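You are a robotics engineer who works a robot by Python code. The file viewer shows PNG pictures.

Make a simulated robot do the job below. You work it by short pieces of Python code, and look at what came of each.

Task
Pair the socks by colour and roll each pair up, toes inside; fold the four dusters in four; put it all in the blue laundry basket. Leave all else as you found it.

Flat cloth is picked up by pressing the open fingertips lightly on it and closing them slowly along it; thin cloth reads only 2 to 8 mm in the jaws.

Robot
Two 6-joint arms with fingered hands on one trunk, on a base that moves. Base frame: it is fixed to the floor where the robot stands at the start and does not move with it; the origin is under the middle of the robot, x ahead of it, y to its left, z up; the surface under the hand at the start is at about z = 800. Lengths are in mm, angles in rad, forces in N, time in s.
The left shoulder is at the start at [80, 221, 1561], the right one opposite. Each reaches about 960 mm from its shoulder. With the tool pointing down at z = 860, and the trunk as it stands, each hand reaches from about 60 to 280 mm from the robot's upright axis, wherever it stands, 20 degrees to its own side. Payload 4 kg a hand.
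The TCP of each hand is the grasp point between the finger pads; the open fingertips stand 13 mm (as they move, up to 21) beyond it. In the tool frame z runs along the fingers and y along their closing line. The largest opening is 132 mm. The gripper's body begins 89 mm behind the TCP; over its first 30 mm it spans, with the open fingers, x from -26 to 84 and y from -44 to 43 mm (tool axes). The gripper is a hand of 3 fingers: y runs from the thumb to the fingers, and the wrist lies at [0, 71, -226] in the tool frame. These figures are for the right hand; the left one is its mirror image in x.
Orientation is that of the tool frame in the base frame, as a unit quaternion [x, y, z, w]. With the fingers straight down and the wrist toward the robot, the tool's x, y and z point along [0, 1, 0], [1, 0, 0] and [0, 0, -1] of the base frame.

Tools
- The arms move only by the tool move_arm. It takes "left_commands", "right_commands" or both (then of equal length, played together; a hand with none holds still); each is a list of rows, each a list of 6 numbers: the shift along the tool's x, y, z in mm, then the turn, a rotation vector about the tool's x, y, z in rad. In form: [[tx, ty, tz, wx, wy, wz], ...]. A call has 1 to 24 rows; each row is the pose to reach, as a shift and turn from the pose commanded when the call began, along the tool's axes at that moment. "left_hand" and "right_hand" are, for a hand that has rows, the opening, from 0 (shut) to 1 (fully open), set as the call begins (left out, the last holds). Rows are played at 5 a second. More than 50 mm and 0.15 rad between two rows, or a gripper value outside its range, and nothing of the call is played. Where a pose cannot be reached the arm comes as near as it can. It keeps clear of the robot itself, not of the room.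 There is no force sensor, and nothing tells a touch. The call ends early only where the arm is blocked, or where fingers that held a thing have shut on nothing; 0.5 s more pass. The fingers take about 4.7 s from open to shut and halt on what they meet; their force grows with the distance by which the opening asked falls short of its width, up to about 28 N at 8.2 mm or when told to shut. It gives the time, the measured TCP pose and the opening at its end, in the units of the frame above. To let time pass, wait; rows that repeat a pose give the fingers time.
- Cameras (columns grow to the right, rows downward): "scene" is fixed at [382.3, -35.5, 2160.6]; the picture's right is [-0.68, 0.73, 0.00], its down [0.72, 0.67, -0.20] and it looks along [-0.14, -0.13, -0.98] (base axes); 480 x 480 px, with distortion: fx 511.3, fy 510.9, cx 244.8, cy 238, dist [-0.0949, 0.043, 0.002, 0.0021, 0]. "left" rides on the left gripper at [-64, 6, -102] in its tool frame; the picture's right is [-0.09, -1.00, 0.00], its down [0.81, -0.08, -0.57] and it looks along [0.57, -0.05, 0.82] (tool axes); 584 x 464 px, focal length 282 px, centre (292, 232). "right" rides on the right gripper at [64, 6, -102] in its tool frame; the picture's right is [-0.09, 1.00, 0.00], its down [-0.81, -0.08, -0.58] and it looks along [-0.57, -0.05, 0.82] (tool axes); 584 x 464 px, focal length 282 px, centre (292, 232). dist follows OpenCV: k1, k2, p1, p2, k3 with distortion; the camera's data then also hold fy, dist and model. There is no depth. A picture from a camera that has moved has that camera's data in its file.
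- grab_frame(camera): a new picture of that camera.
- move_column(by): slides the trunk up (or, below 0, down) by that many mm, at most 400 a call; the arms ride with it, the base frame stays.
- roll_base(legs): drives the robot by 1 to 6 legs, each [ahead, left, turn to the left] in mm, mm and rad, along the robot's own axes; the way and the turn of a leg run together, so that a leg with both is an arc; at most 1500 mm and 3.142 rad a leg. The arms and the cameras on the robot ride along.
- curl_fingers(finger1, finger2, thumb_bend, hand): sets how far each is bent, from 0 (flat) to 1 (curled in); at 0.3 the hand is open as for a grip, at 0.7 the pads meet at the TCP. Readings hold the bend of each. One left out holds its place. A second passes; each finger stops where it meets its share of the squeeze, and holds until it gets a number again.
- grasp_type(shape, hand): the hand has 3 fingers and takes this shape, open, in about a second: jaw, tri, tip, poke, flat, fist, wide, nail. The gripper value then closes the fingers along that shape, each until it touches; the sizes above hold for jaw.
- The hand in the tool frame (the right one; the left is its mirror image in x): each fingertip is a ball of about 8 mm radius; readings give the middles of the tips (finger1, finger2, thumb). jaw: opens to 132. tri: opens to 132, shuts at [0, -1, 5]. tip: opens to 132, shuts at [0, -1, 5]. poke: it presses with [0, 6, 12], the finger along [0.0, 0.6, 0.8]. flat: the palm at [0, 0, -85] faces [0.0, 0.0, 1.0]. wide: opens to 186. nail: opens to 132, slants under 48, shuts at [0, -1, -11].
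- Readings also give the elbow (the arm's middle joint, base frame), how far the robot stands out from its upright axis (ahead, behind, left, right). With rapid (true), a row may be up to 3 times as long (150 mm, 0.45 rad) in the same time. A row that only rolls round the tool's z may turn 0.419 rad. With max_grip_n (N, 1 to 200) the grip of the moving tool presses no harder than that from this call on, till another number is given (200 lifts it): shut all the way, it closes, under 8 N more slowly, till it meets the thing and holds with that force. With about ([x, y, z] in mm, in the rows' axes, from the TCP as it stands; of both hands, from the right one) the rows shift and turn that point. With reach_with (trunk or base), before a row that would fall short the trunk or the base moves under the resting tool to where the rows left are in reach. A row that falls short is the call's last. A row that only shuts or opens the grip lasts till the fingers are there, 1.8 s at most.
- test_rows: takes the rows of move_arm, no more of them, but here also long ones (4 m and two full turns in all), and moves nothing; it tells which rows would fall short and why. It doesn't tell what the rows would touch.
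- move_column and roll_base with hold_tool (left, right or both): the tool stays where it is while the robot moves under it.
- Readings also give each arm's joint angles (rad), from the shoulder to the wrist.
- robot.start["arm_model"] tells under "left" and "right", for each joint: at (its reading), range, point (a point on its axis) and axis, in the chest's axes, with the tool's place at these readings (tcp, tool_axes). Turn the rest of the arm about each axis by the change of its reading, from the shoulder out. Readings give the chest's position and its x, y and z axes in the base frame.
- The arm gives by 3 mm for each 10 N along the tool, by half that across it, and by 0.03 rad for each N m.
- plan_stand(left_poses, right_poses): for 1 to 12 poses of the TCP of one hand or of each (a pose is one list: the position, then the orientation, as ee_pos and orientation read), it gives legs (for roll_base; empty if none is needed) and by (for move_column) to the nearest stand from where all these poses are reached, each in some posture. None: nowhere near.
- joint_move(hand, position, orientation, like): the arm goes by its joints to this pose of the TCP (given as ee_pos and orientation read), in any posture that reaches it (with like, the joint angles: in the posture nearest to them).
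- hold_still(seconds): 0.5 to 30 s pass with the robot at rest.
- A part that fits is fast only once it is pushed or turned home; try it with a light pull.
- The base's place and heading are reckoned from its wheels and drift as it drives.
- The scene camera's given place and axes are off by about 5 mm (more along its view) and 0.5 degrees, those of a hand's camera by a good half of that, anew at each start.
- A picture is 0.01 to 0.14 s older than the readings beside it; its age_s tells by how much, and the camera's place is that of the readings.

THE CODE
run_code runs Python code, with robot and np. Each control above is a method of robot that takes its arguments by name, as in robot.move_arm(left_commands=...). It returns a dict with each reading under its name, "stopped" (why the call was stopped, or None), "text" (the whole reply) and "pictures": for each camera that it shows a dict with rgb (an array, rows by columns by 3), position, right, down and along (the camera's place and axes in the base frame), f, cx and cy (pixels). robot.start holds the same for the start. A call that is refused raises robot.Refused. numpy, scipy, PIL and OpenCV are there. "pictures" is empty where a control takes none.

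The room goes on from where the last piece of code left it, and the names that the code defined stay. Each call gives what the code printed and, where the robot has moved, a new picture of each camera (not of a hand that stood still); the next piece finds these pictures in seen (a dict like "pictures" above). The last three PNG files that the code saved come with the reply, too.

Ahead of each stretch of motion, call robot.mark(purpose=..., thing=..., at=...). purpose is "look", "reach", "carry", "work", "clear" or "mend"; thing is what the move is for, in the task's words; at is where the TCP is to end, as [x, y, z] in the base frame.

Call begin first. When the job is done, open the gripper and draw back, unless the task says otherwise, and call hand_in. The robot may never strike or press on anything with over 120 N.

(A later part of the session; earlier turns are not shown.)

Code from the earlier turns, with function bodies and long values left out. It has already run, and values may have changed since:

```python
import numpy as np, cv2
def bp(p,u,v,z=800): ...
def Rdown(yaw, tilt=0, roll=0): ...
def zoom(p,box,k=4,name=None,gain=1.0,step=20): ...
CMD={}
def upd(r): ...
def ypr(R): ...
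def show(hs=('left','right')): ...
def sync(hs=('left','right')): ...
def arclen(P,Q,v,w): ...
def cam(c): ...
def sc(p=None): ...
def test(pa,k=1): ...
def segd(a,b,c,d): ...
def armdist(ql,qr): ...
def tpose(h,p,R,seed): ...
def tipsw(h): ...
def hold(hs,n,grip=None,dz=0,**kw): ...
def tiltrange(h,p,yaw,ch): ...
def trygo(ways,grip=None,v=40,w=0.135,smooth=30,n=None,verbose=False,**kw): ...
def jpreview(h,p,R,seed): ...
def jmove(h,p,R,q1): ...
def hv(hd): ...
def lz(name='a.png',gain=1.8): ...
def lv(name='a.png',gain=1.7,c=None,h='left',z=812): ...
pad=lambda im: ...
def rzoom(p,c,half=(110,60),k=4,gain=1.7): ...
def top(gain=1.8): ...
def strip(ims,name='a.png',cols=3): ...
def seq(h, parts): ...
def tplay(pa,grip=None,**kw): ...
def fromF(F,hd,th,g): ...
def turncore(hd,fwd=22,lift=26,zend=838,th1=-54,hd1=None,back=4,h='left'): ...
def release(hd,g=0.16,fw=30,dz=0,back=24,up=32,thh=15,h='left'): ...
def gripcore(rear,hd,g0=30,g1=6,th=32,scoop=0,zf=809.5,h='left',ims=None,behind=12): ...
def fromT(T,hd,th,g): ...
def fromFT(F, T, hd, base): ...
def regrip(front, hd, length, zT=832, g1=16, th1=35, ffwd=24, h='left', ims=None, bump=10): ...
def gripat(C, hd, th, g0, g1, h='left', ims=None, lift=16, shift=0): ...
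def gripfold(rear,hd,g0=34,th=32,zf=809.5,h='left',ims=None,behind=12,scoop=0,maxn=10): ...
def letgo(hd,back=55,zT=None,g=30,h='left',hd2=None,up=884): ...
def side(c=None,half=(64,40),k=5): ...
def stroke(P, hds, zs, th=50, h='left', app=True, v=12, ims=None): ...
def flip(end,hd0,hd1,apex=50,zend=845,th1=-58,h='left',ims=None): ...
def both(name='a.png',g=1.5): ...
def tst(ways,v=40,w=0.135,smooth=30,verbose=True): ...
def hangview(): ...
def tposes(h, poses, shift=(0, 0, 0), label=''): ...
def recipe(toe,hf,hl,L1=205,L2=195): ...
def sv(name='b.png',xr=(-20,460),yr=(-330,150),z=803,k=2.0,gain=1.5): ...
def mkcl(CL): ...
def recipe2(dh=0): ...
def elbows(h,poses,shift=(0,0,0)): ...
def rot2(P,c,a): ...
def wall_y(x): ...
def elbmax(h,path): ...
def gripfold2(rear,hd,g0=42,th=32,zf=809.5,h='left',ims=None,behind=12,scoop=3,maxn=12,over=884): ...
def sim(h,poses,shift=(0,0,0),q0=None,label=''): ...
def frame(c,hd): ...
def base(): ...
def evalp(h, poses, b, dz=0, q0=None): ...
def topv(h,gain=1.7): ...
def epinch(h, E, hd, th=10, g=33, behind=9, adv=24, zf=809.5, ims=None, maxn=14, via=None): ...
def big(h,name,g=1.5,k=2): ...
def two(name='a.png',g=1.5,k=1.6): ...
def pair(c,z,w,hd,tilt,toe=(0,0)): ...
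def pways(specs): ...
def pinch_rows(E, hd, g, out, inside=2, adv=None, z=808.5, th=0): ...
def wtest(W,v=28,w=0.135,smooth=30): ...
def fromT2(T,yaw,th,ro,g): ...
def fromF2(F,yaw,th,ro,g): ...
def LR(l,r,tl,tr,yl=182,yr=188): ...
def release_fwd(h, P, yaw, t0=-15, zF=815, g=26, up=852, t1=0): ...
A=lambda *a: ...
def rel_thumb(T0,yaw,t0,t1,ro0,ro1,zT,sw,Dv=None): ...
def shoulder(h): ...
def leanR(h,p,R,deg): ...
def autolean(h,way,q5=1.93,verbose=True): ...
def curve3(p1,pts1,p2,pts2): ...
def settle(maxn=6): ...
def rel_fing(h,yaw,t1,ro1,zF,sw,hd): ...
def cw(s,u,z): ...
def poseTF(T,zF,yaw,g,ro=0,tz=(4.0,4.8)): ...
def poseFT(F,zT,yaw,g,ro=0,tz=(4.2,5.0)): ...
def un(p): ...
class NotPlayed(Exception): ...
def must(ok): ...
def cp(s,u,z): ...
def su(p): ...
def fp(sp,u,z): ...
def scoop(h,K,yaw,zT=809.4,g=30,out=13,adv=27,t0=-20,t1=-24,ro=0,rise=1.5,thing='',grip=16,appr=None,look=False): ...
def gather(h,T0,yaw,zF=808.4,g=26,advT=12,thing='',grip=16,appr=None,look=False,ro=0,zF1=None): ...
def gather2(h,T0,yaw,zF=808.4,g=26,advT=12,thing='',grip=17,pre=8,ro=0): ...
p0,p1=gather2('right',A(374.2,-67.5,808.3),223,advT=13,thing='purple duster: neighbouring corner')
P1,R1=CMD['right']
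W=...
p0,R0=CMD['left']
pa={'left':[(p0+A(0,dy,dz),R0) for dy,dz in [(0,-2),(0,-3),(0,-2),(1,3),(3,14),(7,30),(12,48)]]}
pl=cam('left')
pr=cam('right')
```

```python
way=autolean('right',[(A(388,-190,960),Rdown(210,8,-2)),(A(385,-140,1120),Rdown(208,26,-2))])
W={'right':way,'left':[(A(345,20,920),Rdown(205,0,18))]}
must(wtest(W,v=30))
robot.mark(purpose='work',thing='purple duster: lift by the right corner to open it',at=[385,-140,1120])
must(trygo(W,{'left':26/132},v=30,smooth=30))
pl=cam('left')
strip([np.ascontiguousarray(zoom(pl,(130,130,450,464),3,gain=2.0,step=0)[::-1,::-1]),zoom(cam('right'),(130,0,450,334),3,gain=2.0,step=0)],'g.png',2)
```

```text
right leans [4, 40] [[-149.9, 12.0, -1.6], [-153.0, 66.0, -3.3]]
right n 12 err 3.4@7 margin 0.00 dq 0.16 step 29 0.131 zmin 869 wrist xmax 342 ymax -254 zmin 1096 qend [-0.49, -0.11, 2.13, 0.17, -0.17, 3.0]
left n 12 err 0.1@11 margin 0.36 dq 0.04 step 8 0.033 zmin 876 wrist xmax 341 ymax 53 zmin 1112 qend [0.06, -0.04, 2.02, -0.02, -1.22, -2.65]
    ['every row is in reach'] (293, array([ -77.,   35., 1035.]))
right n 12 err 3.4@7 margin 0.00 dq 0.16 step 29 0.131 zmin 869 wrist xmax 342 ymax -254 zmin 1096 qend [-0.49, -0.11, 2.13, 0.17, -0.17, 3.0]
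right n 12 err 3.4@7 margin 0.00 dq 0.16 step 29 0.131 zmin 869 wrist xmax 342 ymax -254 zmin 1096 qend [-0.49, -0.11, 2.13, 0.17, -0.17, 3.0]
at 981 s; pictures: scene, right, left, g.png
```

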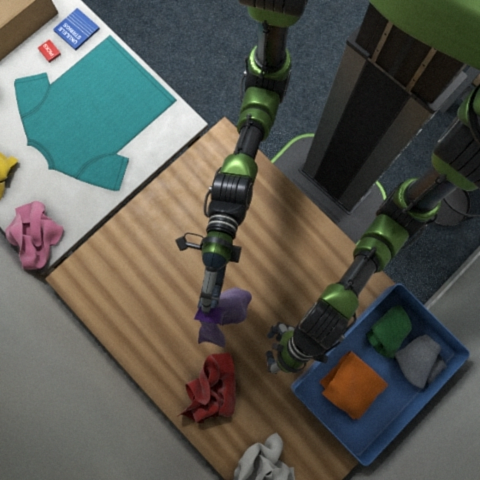

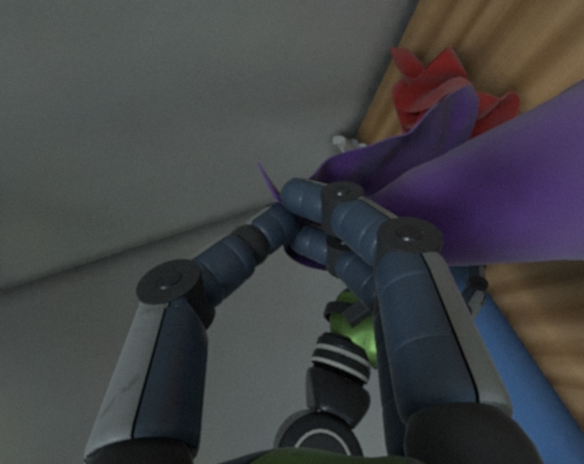

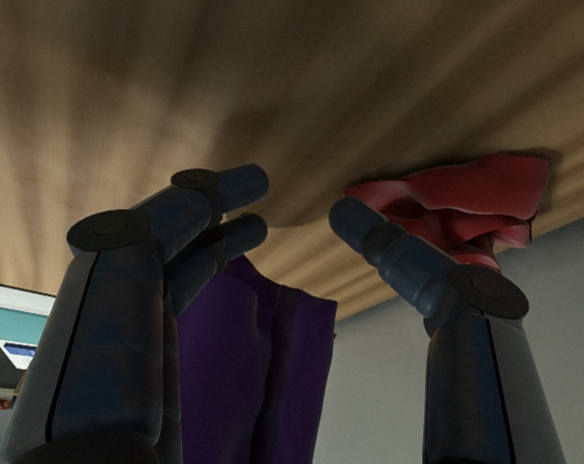

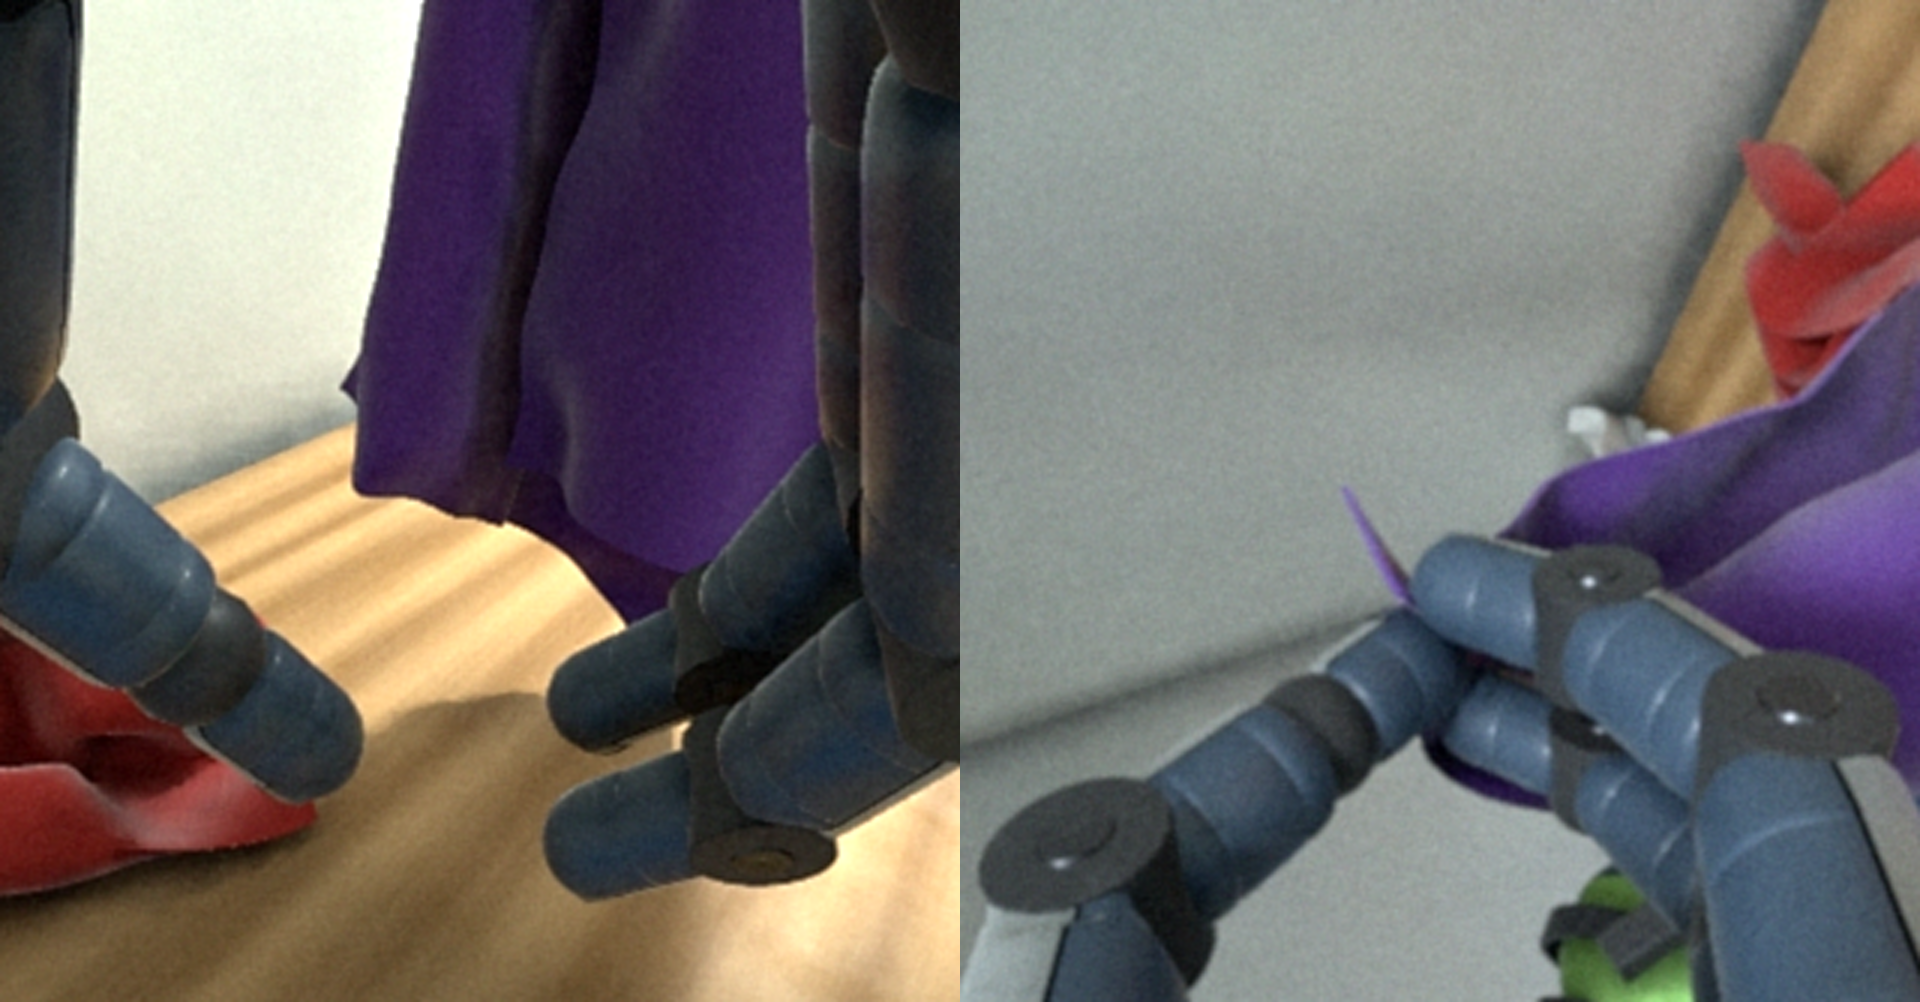

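```python
W={'right':[(A(382,-190,1075),Rdown(210,44,-2)),(A(365,-305,965),Rdown(208,16,-4)),(A(350,-405,880),Rdown(204,0,-6))],'left':[(A(350,0,915),Rdown(203,0,14)),(A(375,-110,900),Rdown(196,-6,6))]}
must(wtest(W,v=28))
robot.mark(purpose='work',thing='purple duster: lay it over to reach the next corner',at=[350,-405,880])
must(trygo(W,v=28,smooth=30))
big('left','a.png',g=1.9);sv('b.png',xr=(200,520),yr=(-460,-40),z=803,k=2.4)
```

```text
right n 15 err 0.2@14 margin 0.07 dq 0.18 step 26 0.127 zmin 880 wrist xmax 295 ymax -268 zmin 1104 qend [0.11, 0.06, 1.8, 0.43, -1.3, 2.65]
left n 15 err 0.3@2 margin 0.36 dq 0.04 step 10 0.035 zmin 900 wrist xmax 323 ymax 45 zmin 1131 qend [-0.3, 0.19, 1.72, -0.25, -1.37, -2.53]
    ['every row is in reach'] (301, array([ -75.,   34., 1035.]))
at 989 s; pictures: scene, right, left, a.png, b.png
```

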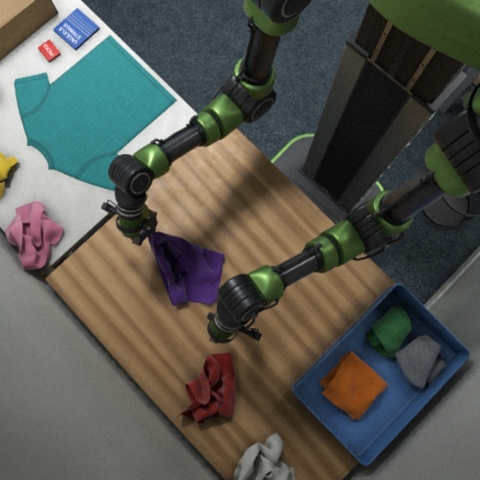

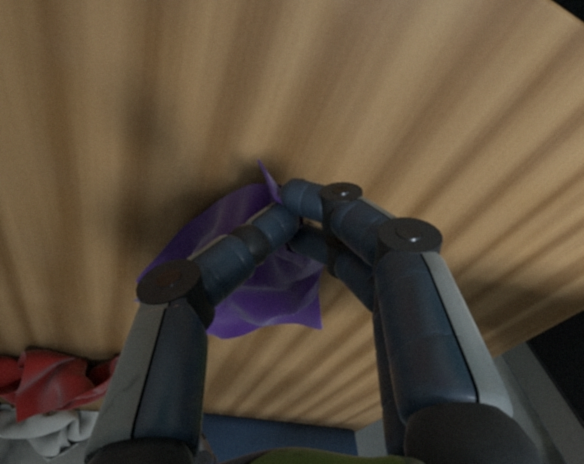

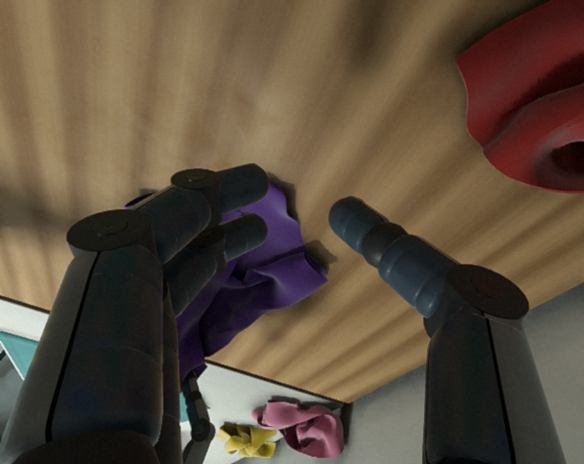

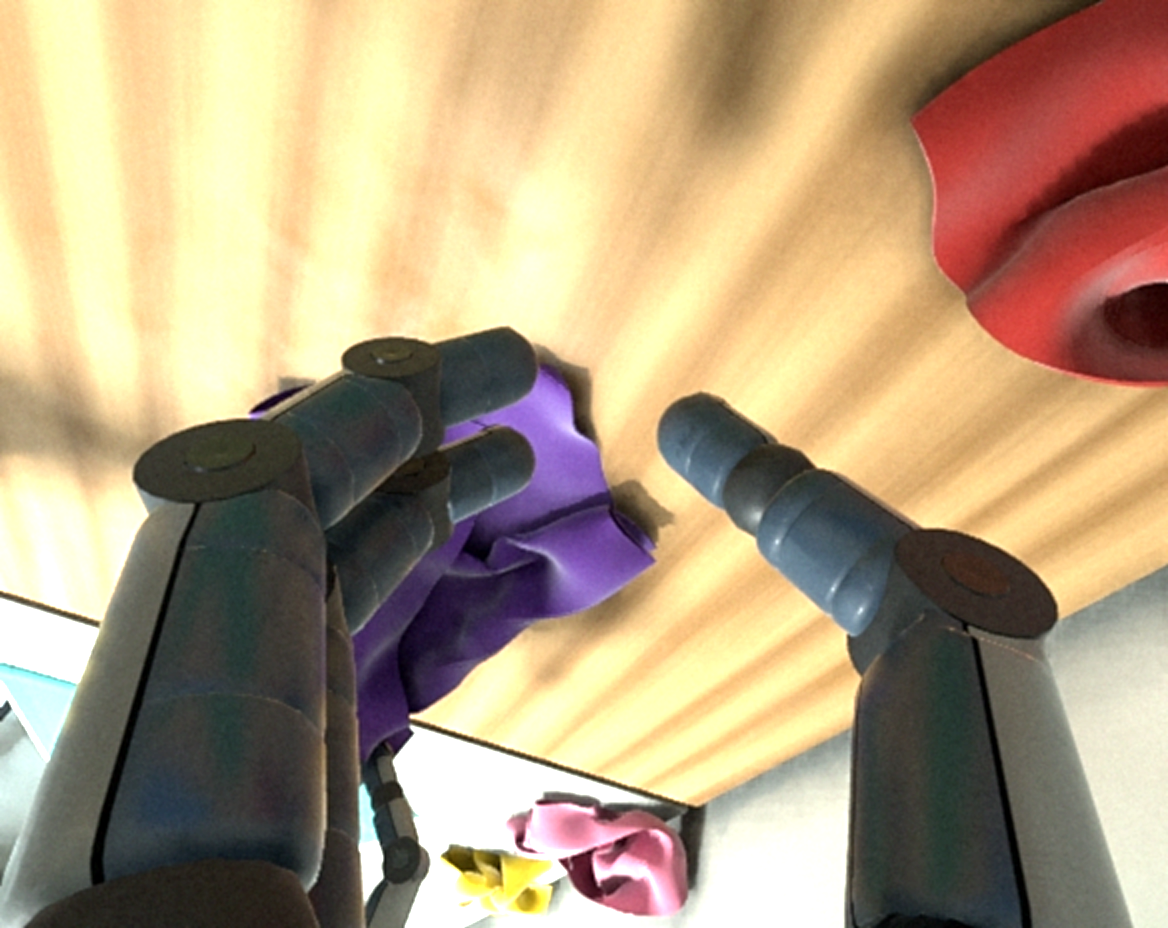

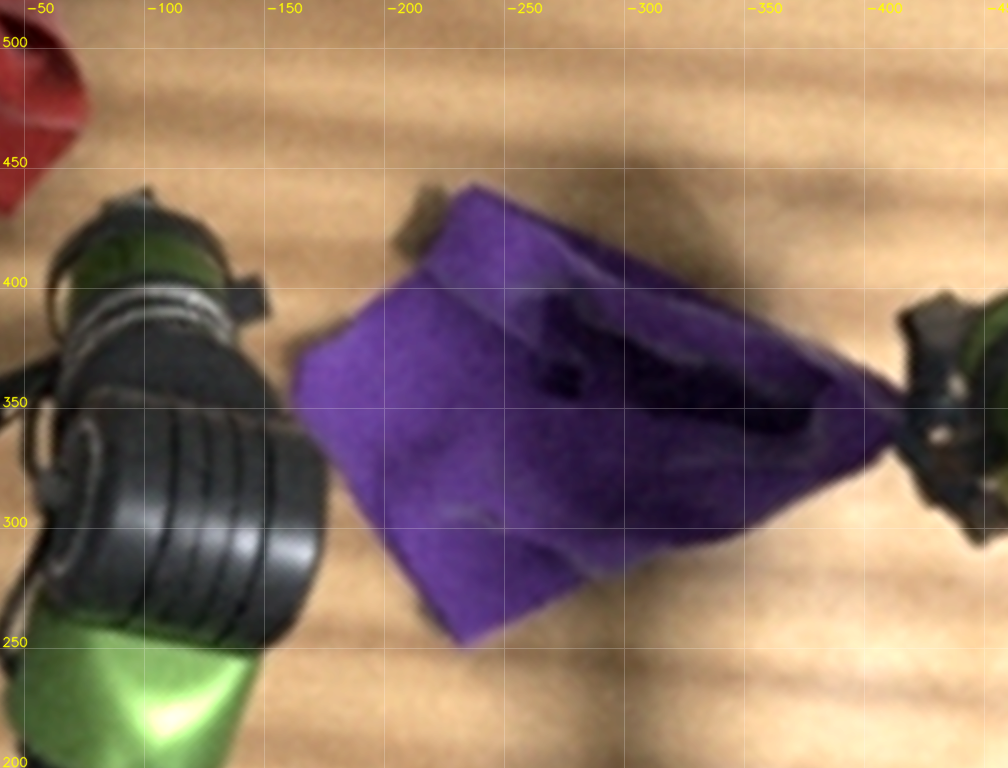

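```python
pl0=cam('left');print([np.round(bp(pl0,243,213,z)) for z in (806,815)])
zoom(pl0,(200,170,330,310),6,name='f.png',gain=2.6,step=10)
W={'left':[(A(362,-225,852),Rdown(188,-6,0))]}
robot.mark(purpose='reach',thing='purple duster: neighbouring corner',at=[362,-225,852])
must(trygo(W,v=24))
lv('g.png',h='left',z=810,gain=2.4)
```

```text
[array([ 350., -199.,  806.]), array([ 350., -191.,  815.])]
at 991 s; pictures: scene, left, f.png, g.png
```

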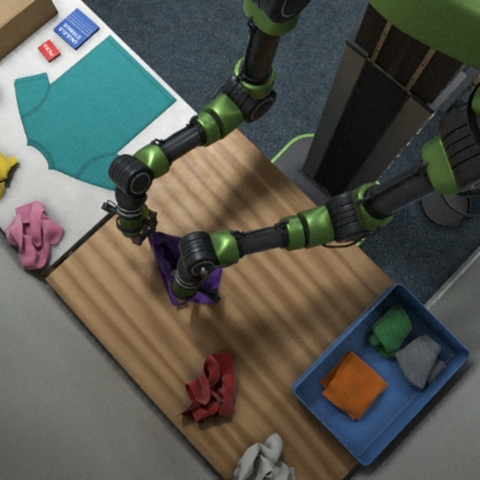

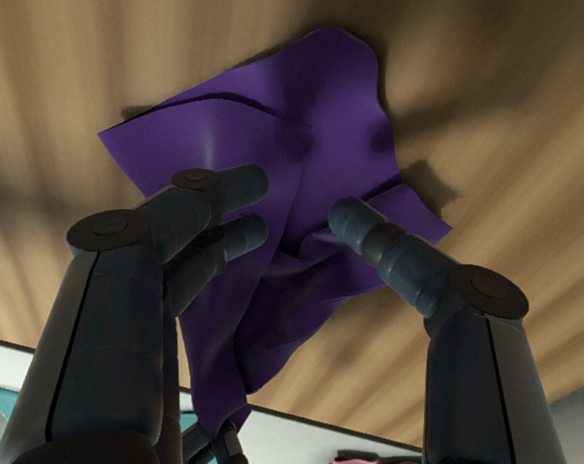

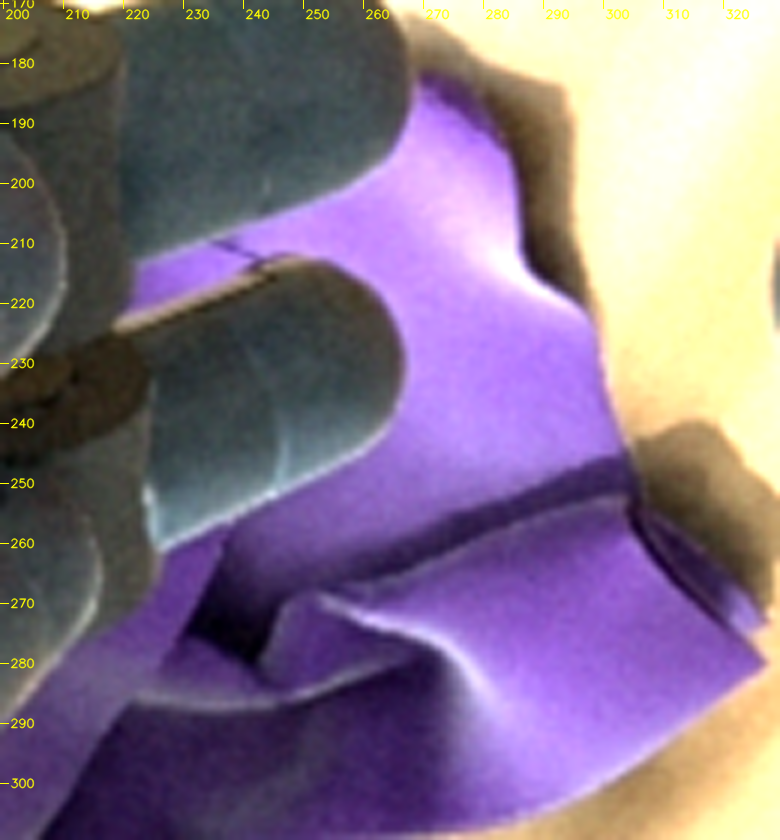

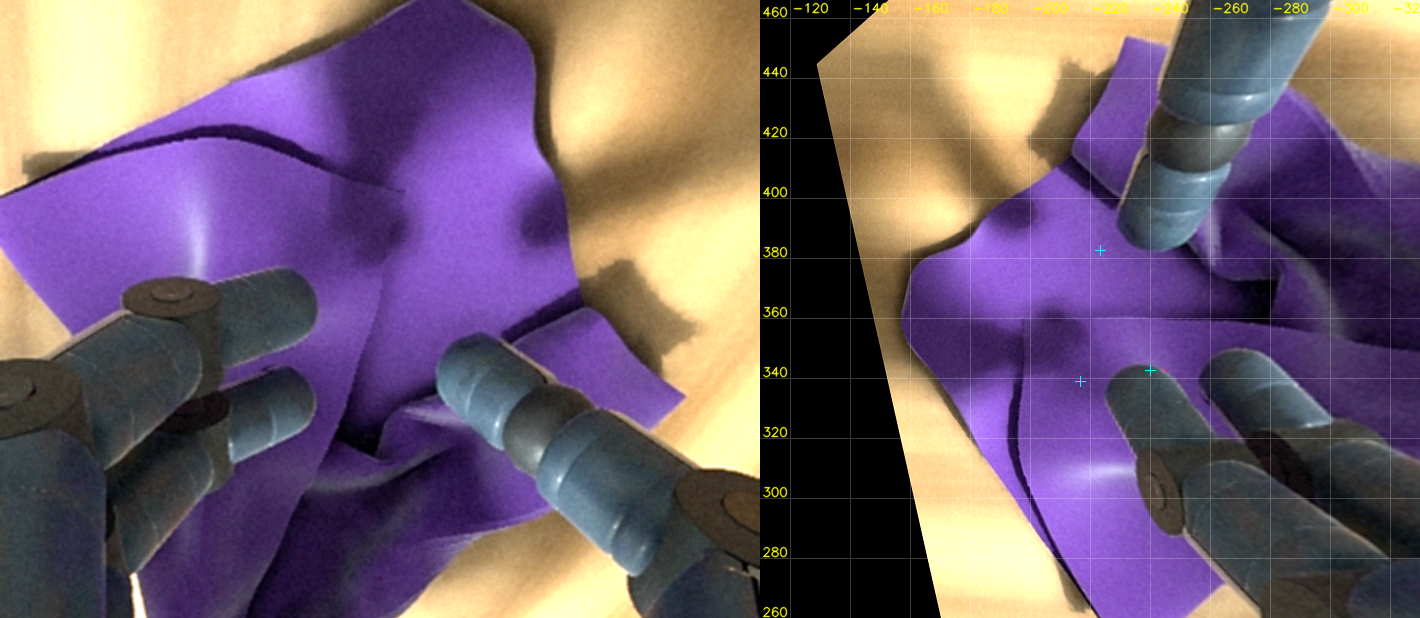

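```python
p0,p1=gather2('left',A(364.5,-211,810.2),181,zF=811.2,advT=1.5,thing='purple duster: neighbouring corner')
P1,R1=CMD['left']
must(trygo({'left':[(P1+A(0,0,15),R1),(P1+A(0,8,50),Rdown(184,0,2))]},v=16,smooth=10))
strip([p0,p1,topv('left',2.0)],'b.png',3);show()
```

```text
t 996.3 stopped None chest [-176.4, -189.7, 1411.1]
left [ 354.7 -204.4  865.3] [-176.1    0.2    2. ] cmd [ 355.5 -203.2  864.2] gap 0.0 q [-0.55, 0.18, 1.63, -0.39, -1.22, -2.48] tips [[-11.9, 5.3, 4.7], [11.9, 4.9, 6.0], [0.1, -6.8, 4.5]]
right [ 349.6 -404.5  879.8] [-156.     0.3   -5.8] cmd [ 350. -405.  880.] gap 0.0 q [0.11, 0.05, 1.83, 0.42, -1.3, 2.66] tips [[11.7, 4.6, 5.2], [-11.9, 6.1, 5.4], [0.6, -3.9, 5.4]]
at 996 s; pictures: scene, left, b.png
```

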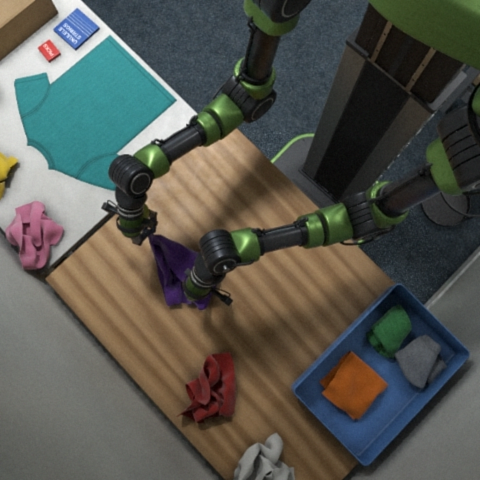

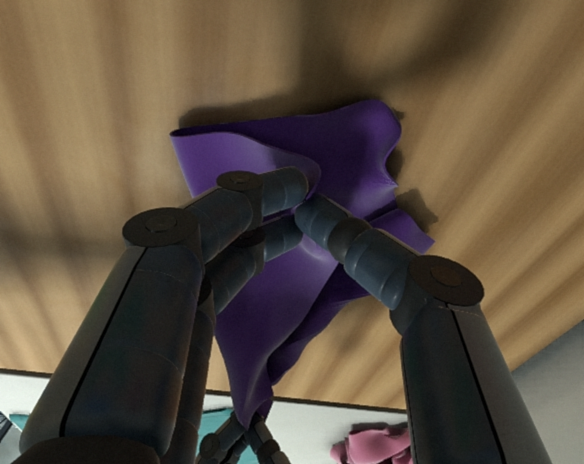

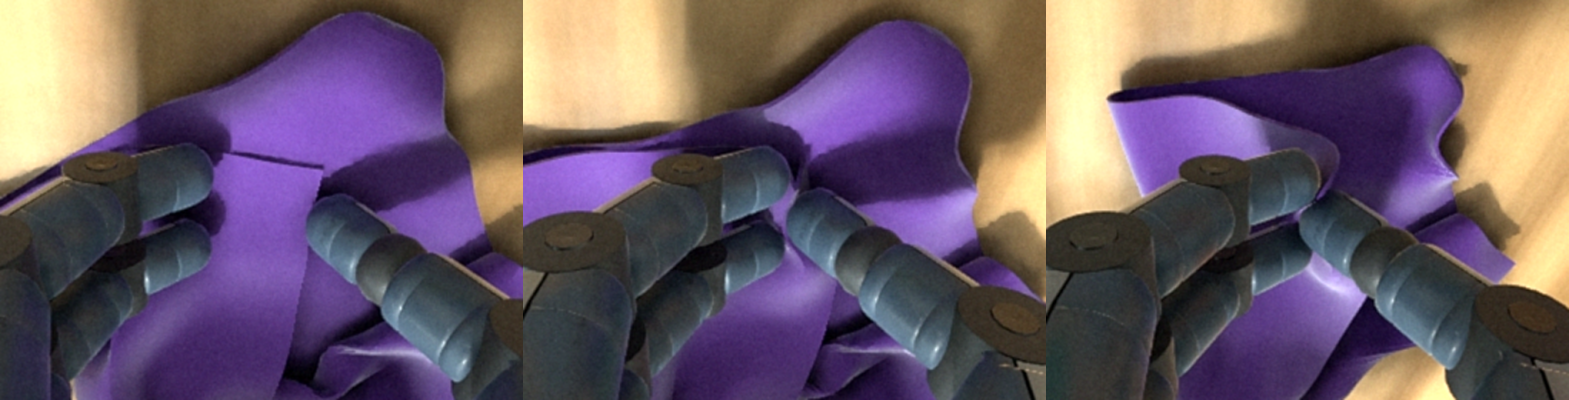

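```python
W={'left':[(A(330,-165,960),Rdown(185,14,2)),(A(255,-128,1092),Rdown(186,34,0))],'right':[(A(330,-378,965),Rdown(202,14,-4)),(A(256,-350,1092),Rdown(200,33,-3))]}
must(wtest(W,v=28))
robot.mark(purpose='work',thing='purple duster: hang it from two corners',at=[255,-128,1092])
must(trygo(W,v=26,smooth=30))
settle()
show();two('a.png',g=1.7);sv('b.png',xr=(100,420),yr=(-460,-40),z=950,k=2.0)
```

```text
left n 11 err 0.2@10 margin 0.07 dq 0.11 step 26 0.060 zmin 878 wrist xmax 273 ymax -147 zmin 1101 qend [-0.81, -0.18, 2.49, -0.91, -1.33, -2.5]
right n 11 err 38.2@10 margin 0.00 dq 0.10 step 24 0.066 zmin 893 wrist xmax 283 ymax -424 zmin 1115 qend [0.07, -0.35, 2.57, 0.5, -1.1, 2.8]
    ['right hand would fall short: row 10, 11 (row 10: joint 3 at its end (1 is at the shoulder); short by 19.0 mm and 0.035 rad; the last pose is in reach with the trunk moved by 50.0 mm; with reach_with the robot looks for a'] (292, array([-119.,   54., 1035.]))
Traceback (most recent call last):
  File "code343", line 2, in <module>
    must(wtest(W,v=28))
    ~~~~^^^^^^^^^^^^^^^
  File "code297", line 3, in must
    if not ok: raise NotPlayed('motion not played or stopped')
               ^^^^^^^^^^^^^^^^^^^^^^^^^^^^^^^^^^^^^^^^^^^^^^^
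NotPlayed: motion not played or stopped
at 996 s; pictures: scene
```

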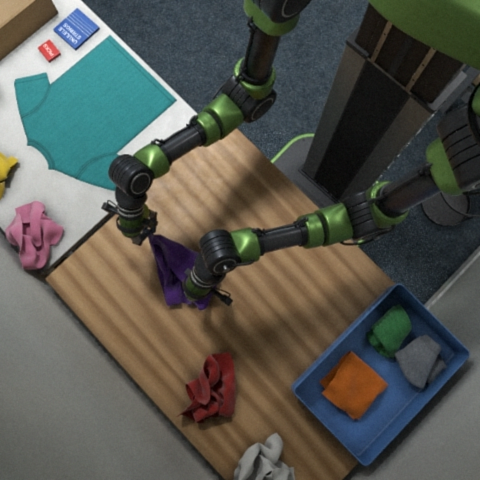

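```python
robot.mark(purpose='work',thing='purple duster: hang it from two corners',at=[255,-128,1092])
upd(robot.move_column(by=70));sync()
W={'left':[(A(325,-170,1005),Rdown(185,10,2)),(A(250,-128,1090),Rdown(186,22,0))],'right':[(A(325,-382,1010),Rdown(202,10,-4)),(A(251,-350,1090),Rdown(200,20,-3))]}
must(wtest(W,v=28))
must(trygo(W,v=24,smooth=30))
settle()
show();two('a.png',g=1.7);sv('b.png',xr=(100,420),yr=(-460,-40),z=950,k=2.0)
```

```text
left n 9 err 0.2@8 margin 0.19 dq 0.11 step 25 0.052 zmin 948 wrist xmax 271 ymax -144 zmin 1171 qend [-0.72, -0.19, 2.38, -0.73, -1.35, -2.48]
right n 9 err 0.2@0 margin 0.07 dq 0.10 step 23 0.058 zmin 961 wrist xmax 281 ymax -410 zmin 1183 qend [0.0, -0.32, 2.49, 0.37, -1.19, 2.85]
    ['every row is in reach'] (291, array([-125.,   55., 1106.]))
settle 5 11115
t 1000.4 stopped None chest [-177.9, -189.2, 1481.2]
left [ 249.9 -126.8 1090.2] [-173.8   21.8    0.3] cmd [ 250. -128. 1090.] gap 0.0 q [-0.71, -0.2, 2.39, -0.72, -1.35, -2.48] tips [[-11.9, 5.3, 4.7], [11.9, 4.9, 6.0], [0.1, -6.8, 4.5]]
right [ 251.5 -349.5 1091.4] [-160.    19.8   -2.9] cmd [ 251. -350. 1090.] gap 0.0 q [-0.01, -0.32, 2.5, 0.36, -1.2, 2.86] tips [[11.7, 4.6, 5.2], [-11.9, 6.1, 5.4], [0.6, -3.9, 5.4]]
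at 1005 s; pictures: scene, right, left, a.png, b.png
```

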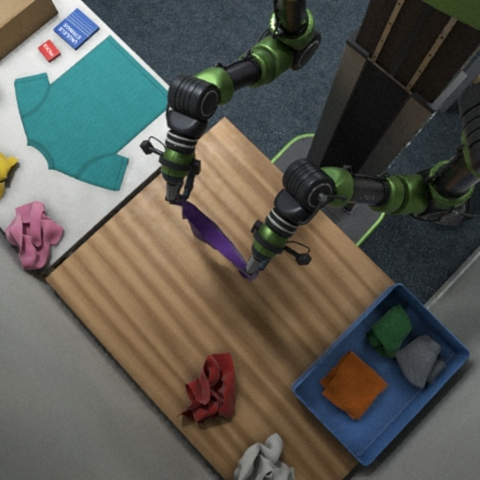

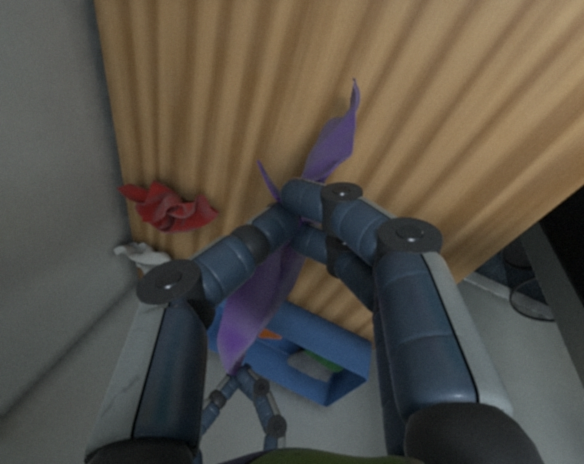

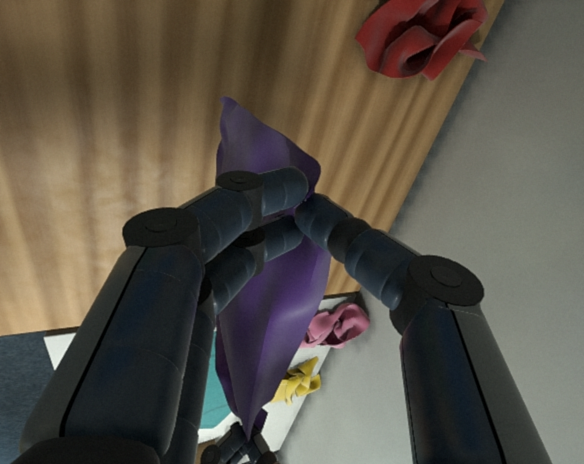

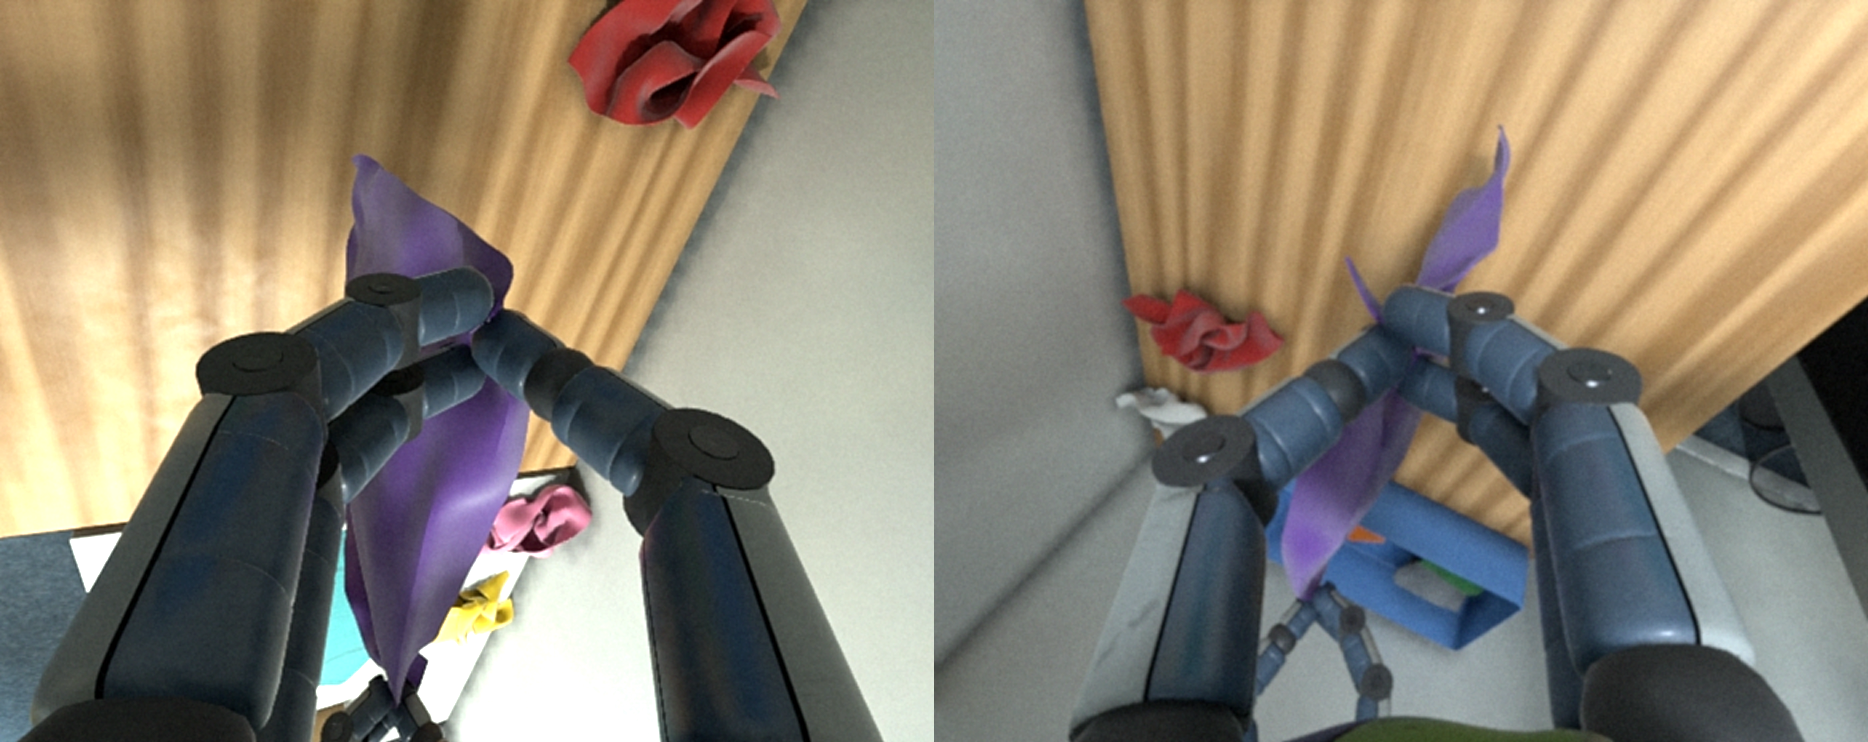

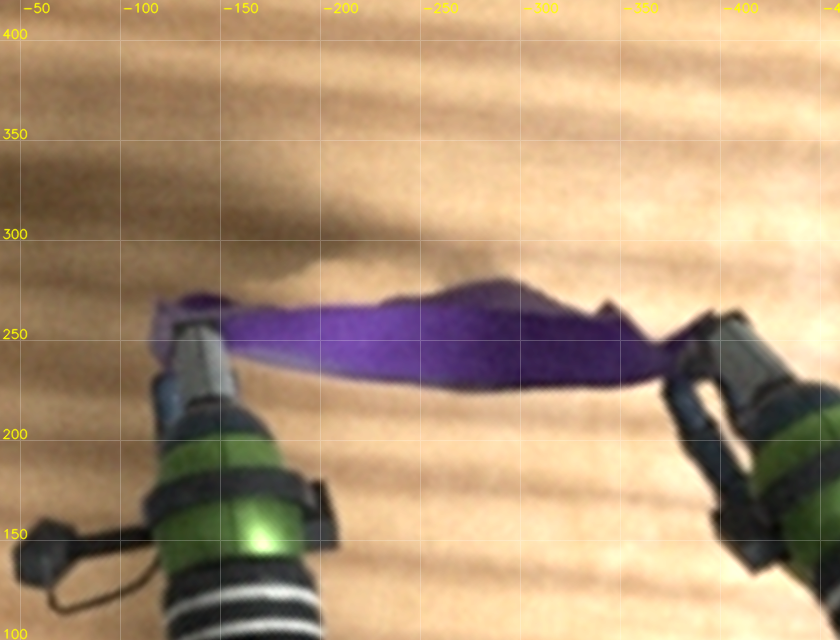

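```python
must(trygo({'left':[(A(246,-122,1086),Rdown(184,24,3))],'right':[(A(247,-356,1086),Rdown(198,22,-8))]},v=4))
show();two('a.png',g=1.7);sv('b.png',xr=(100,420),yr=(-460,-40),z=1080,k=2.4)
```

```text
t 1005.8 stopped None chest [-178.1, -189.2, 1481.2]
left [ 245.6 -122.7 1086.8] [-175.7   23.8    3.8] cmd [ 246. -122. 1086.] gap 0.0 q [-0.67, -0.28, 2.43, -0.66, -1.22, -2.46] tips [[-11.9, 5.3, 4.7], [11.9, 4.9, 6.0], [0.1, -6.8, 4.5]]
right [ 247.2 -355.2 1087.5] [-161.9   22.    -8.3] cmd [ 247. -356. 1086.] gap 0.0 q [0.1, -0.35, 2.49, 0.52, -1.17, 2.8] tips [[11.7, 4.6, 5.2], [-11.9, 6.1, 5.4], [0.6, -3.9, 5.4]]
at 1006 s; pictures: scene, right, left, a.png, b.png
```

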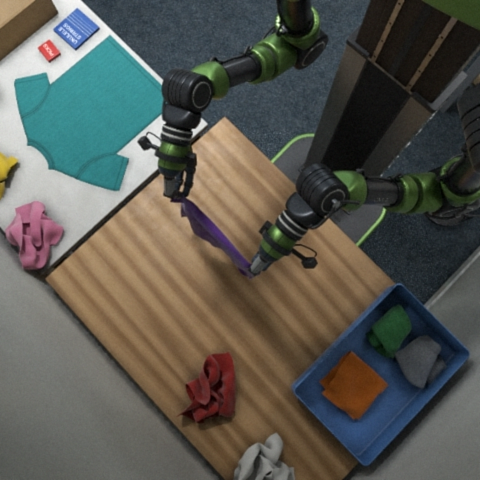

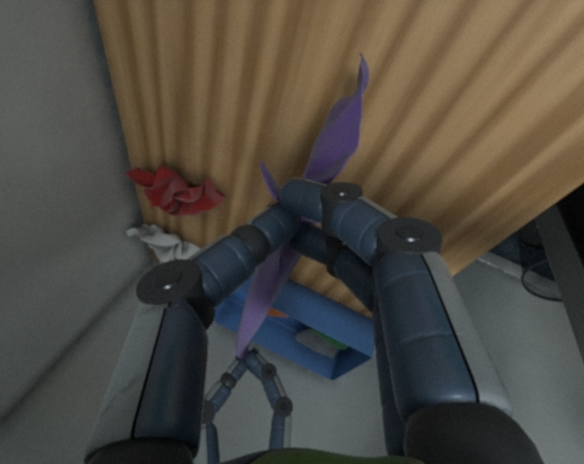

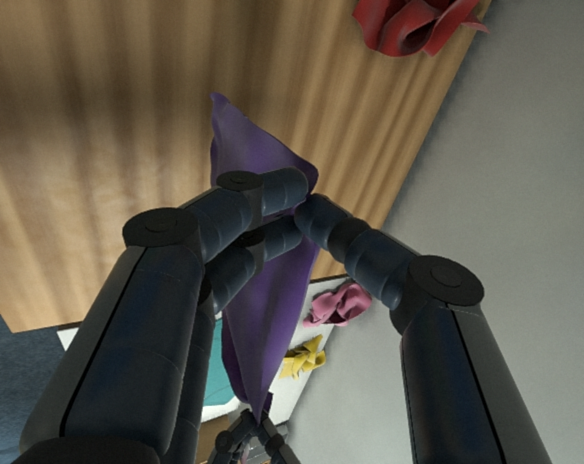

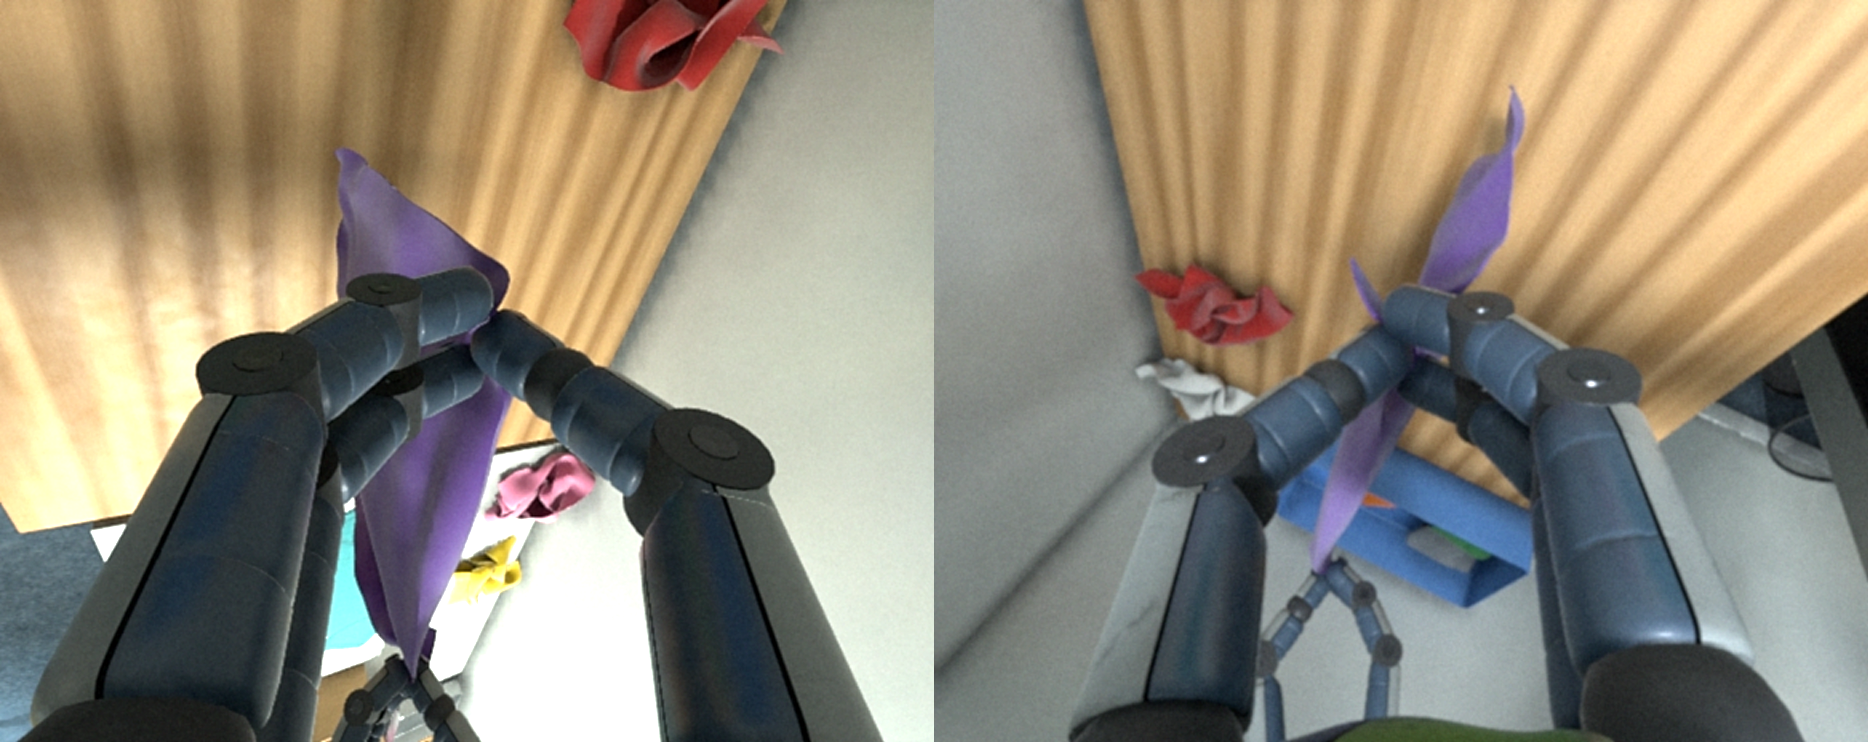

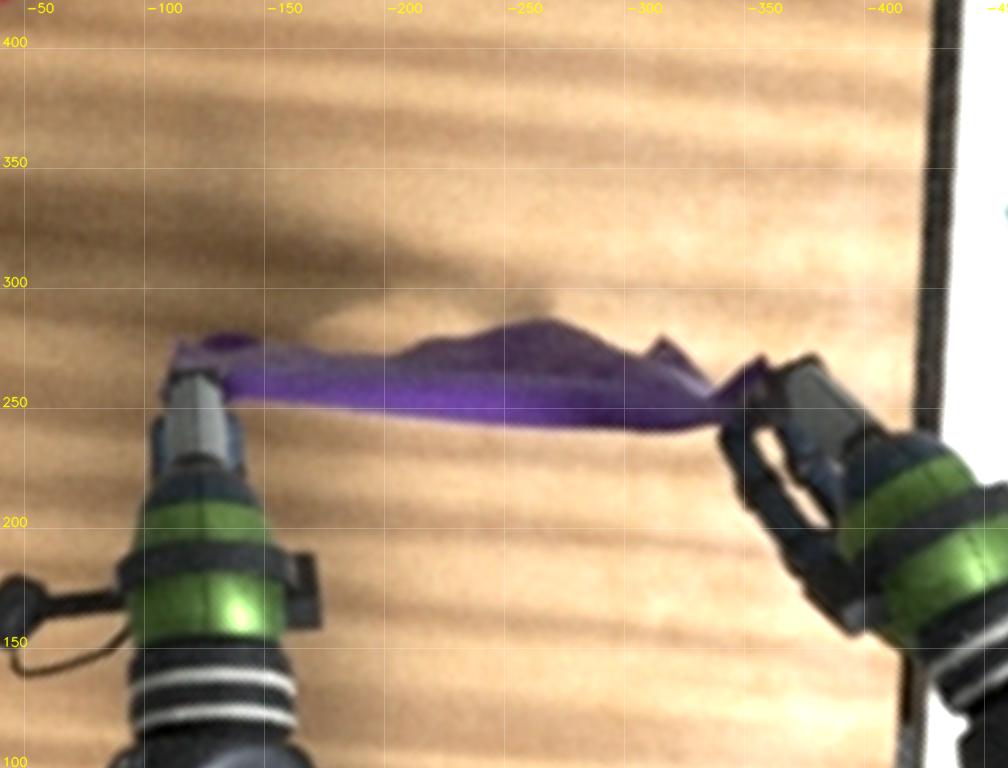

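```python
prof=[(208,1056,22),(222,1034,20),(262,1012,16),(322,964,8),(394,902,0)]
W={'left':[(A(x,-123,z),Rdown(184,t,3)) for x,z,t in prof],'right':[(A(x+1,-355,z),Rdown(199,t,-8)) for x,z,t in prof]}
must(wtest(W,v=24,smooth=20))
robot.mark(purpose='work',thing='purple duster: lay the lower half flat',at=[394,-123,902])
must(trygo(W,v=24,smooth=20))
show();two('a.png',g=1.7);sv('b.png',xr=(160,480),yr=(-440,-40),z=803,k=2.4)
```

```text
left n 13 err 0.3@12 margin 0.15 dq 0.11 step 24 0.043 zmin 902 wrist xmax 322 ymax -116 zmin 1128 qend [-0.33, 0.18, 1.52, -0.26, -1.05, -2.66]
right n 13 err 0.3@12 margin 0.09 dq 0.12 step 24 0.043 zmin 902 wrist xmax 338 ymax -408 zmin 1126 qend [-0.01, 0.16, 1.54, 0.36, -1.08, 2.8]
    ['every row is in reach'] (251, array([-169.,   97., 1116.]))
t 1009.1 stopped None chest [-176.1, -189.3, 1481.3]
left [ 393.3 -123.6  902.6] [-1.762e+02 -1.000e-01  3.400e+00] cmd [ 394. -123.  902.] gap 0.0 q [-0.33, 0.16, 1.55, -0.24, -1.05, -2.67] tips [[-11.9, 5.3, 4.7], [11.9, 4.9, 6.0], [0.1, -6.8, 4.5]]
right [ 394.1 -353.7  903.3] [-1.608e+02  1.000e-01 -8.100e+00] cmd [ 395. -355.  902.] gap 0.0 q [-0.01, 0.14, 1.57, 0.36, -1.09, 2.8] tips [[11.7, 4.6, 5.2], [-11.9, 6.1, 5.4], [0.6, -3.9, 5.4]]
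at 1009 s; pictures: scene, right, left, a.png, b.png
```

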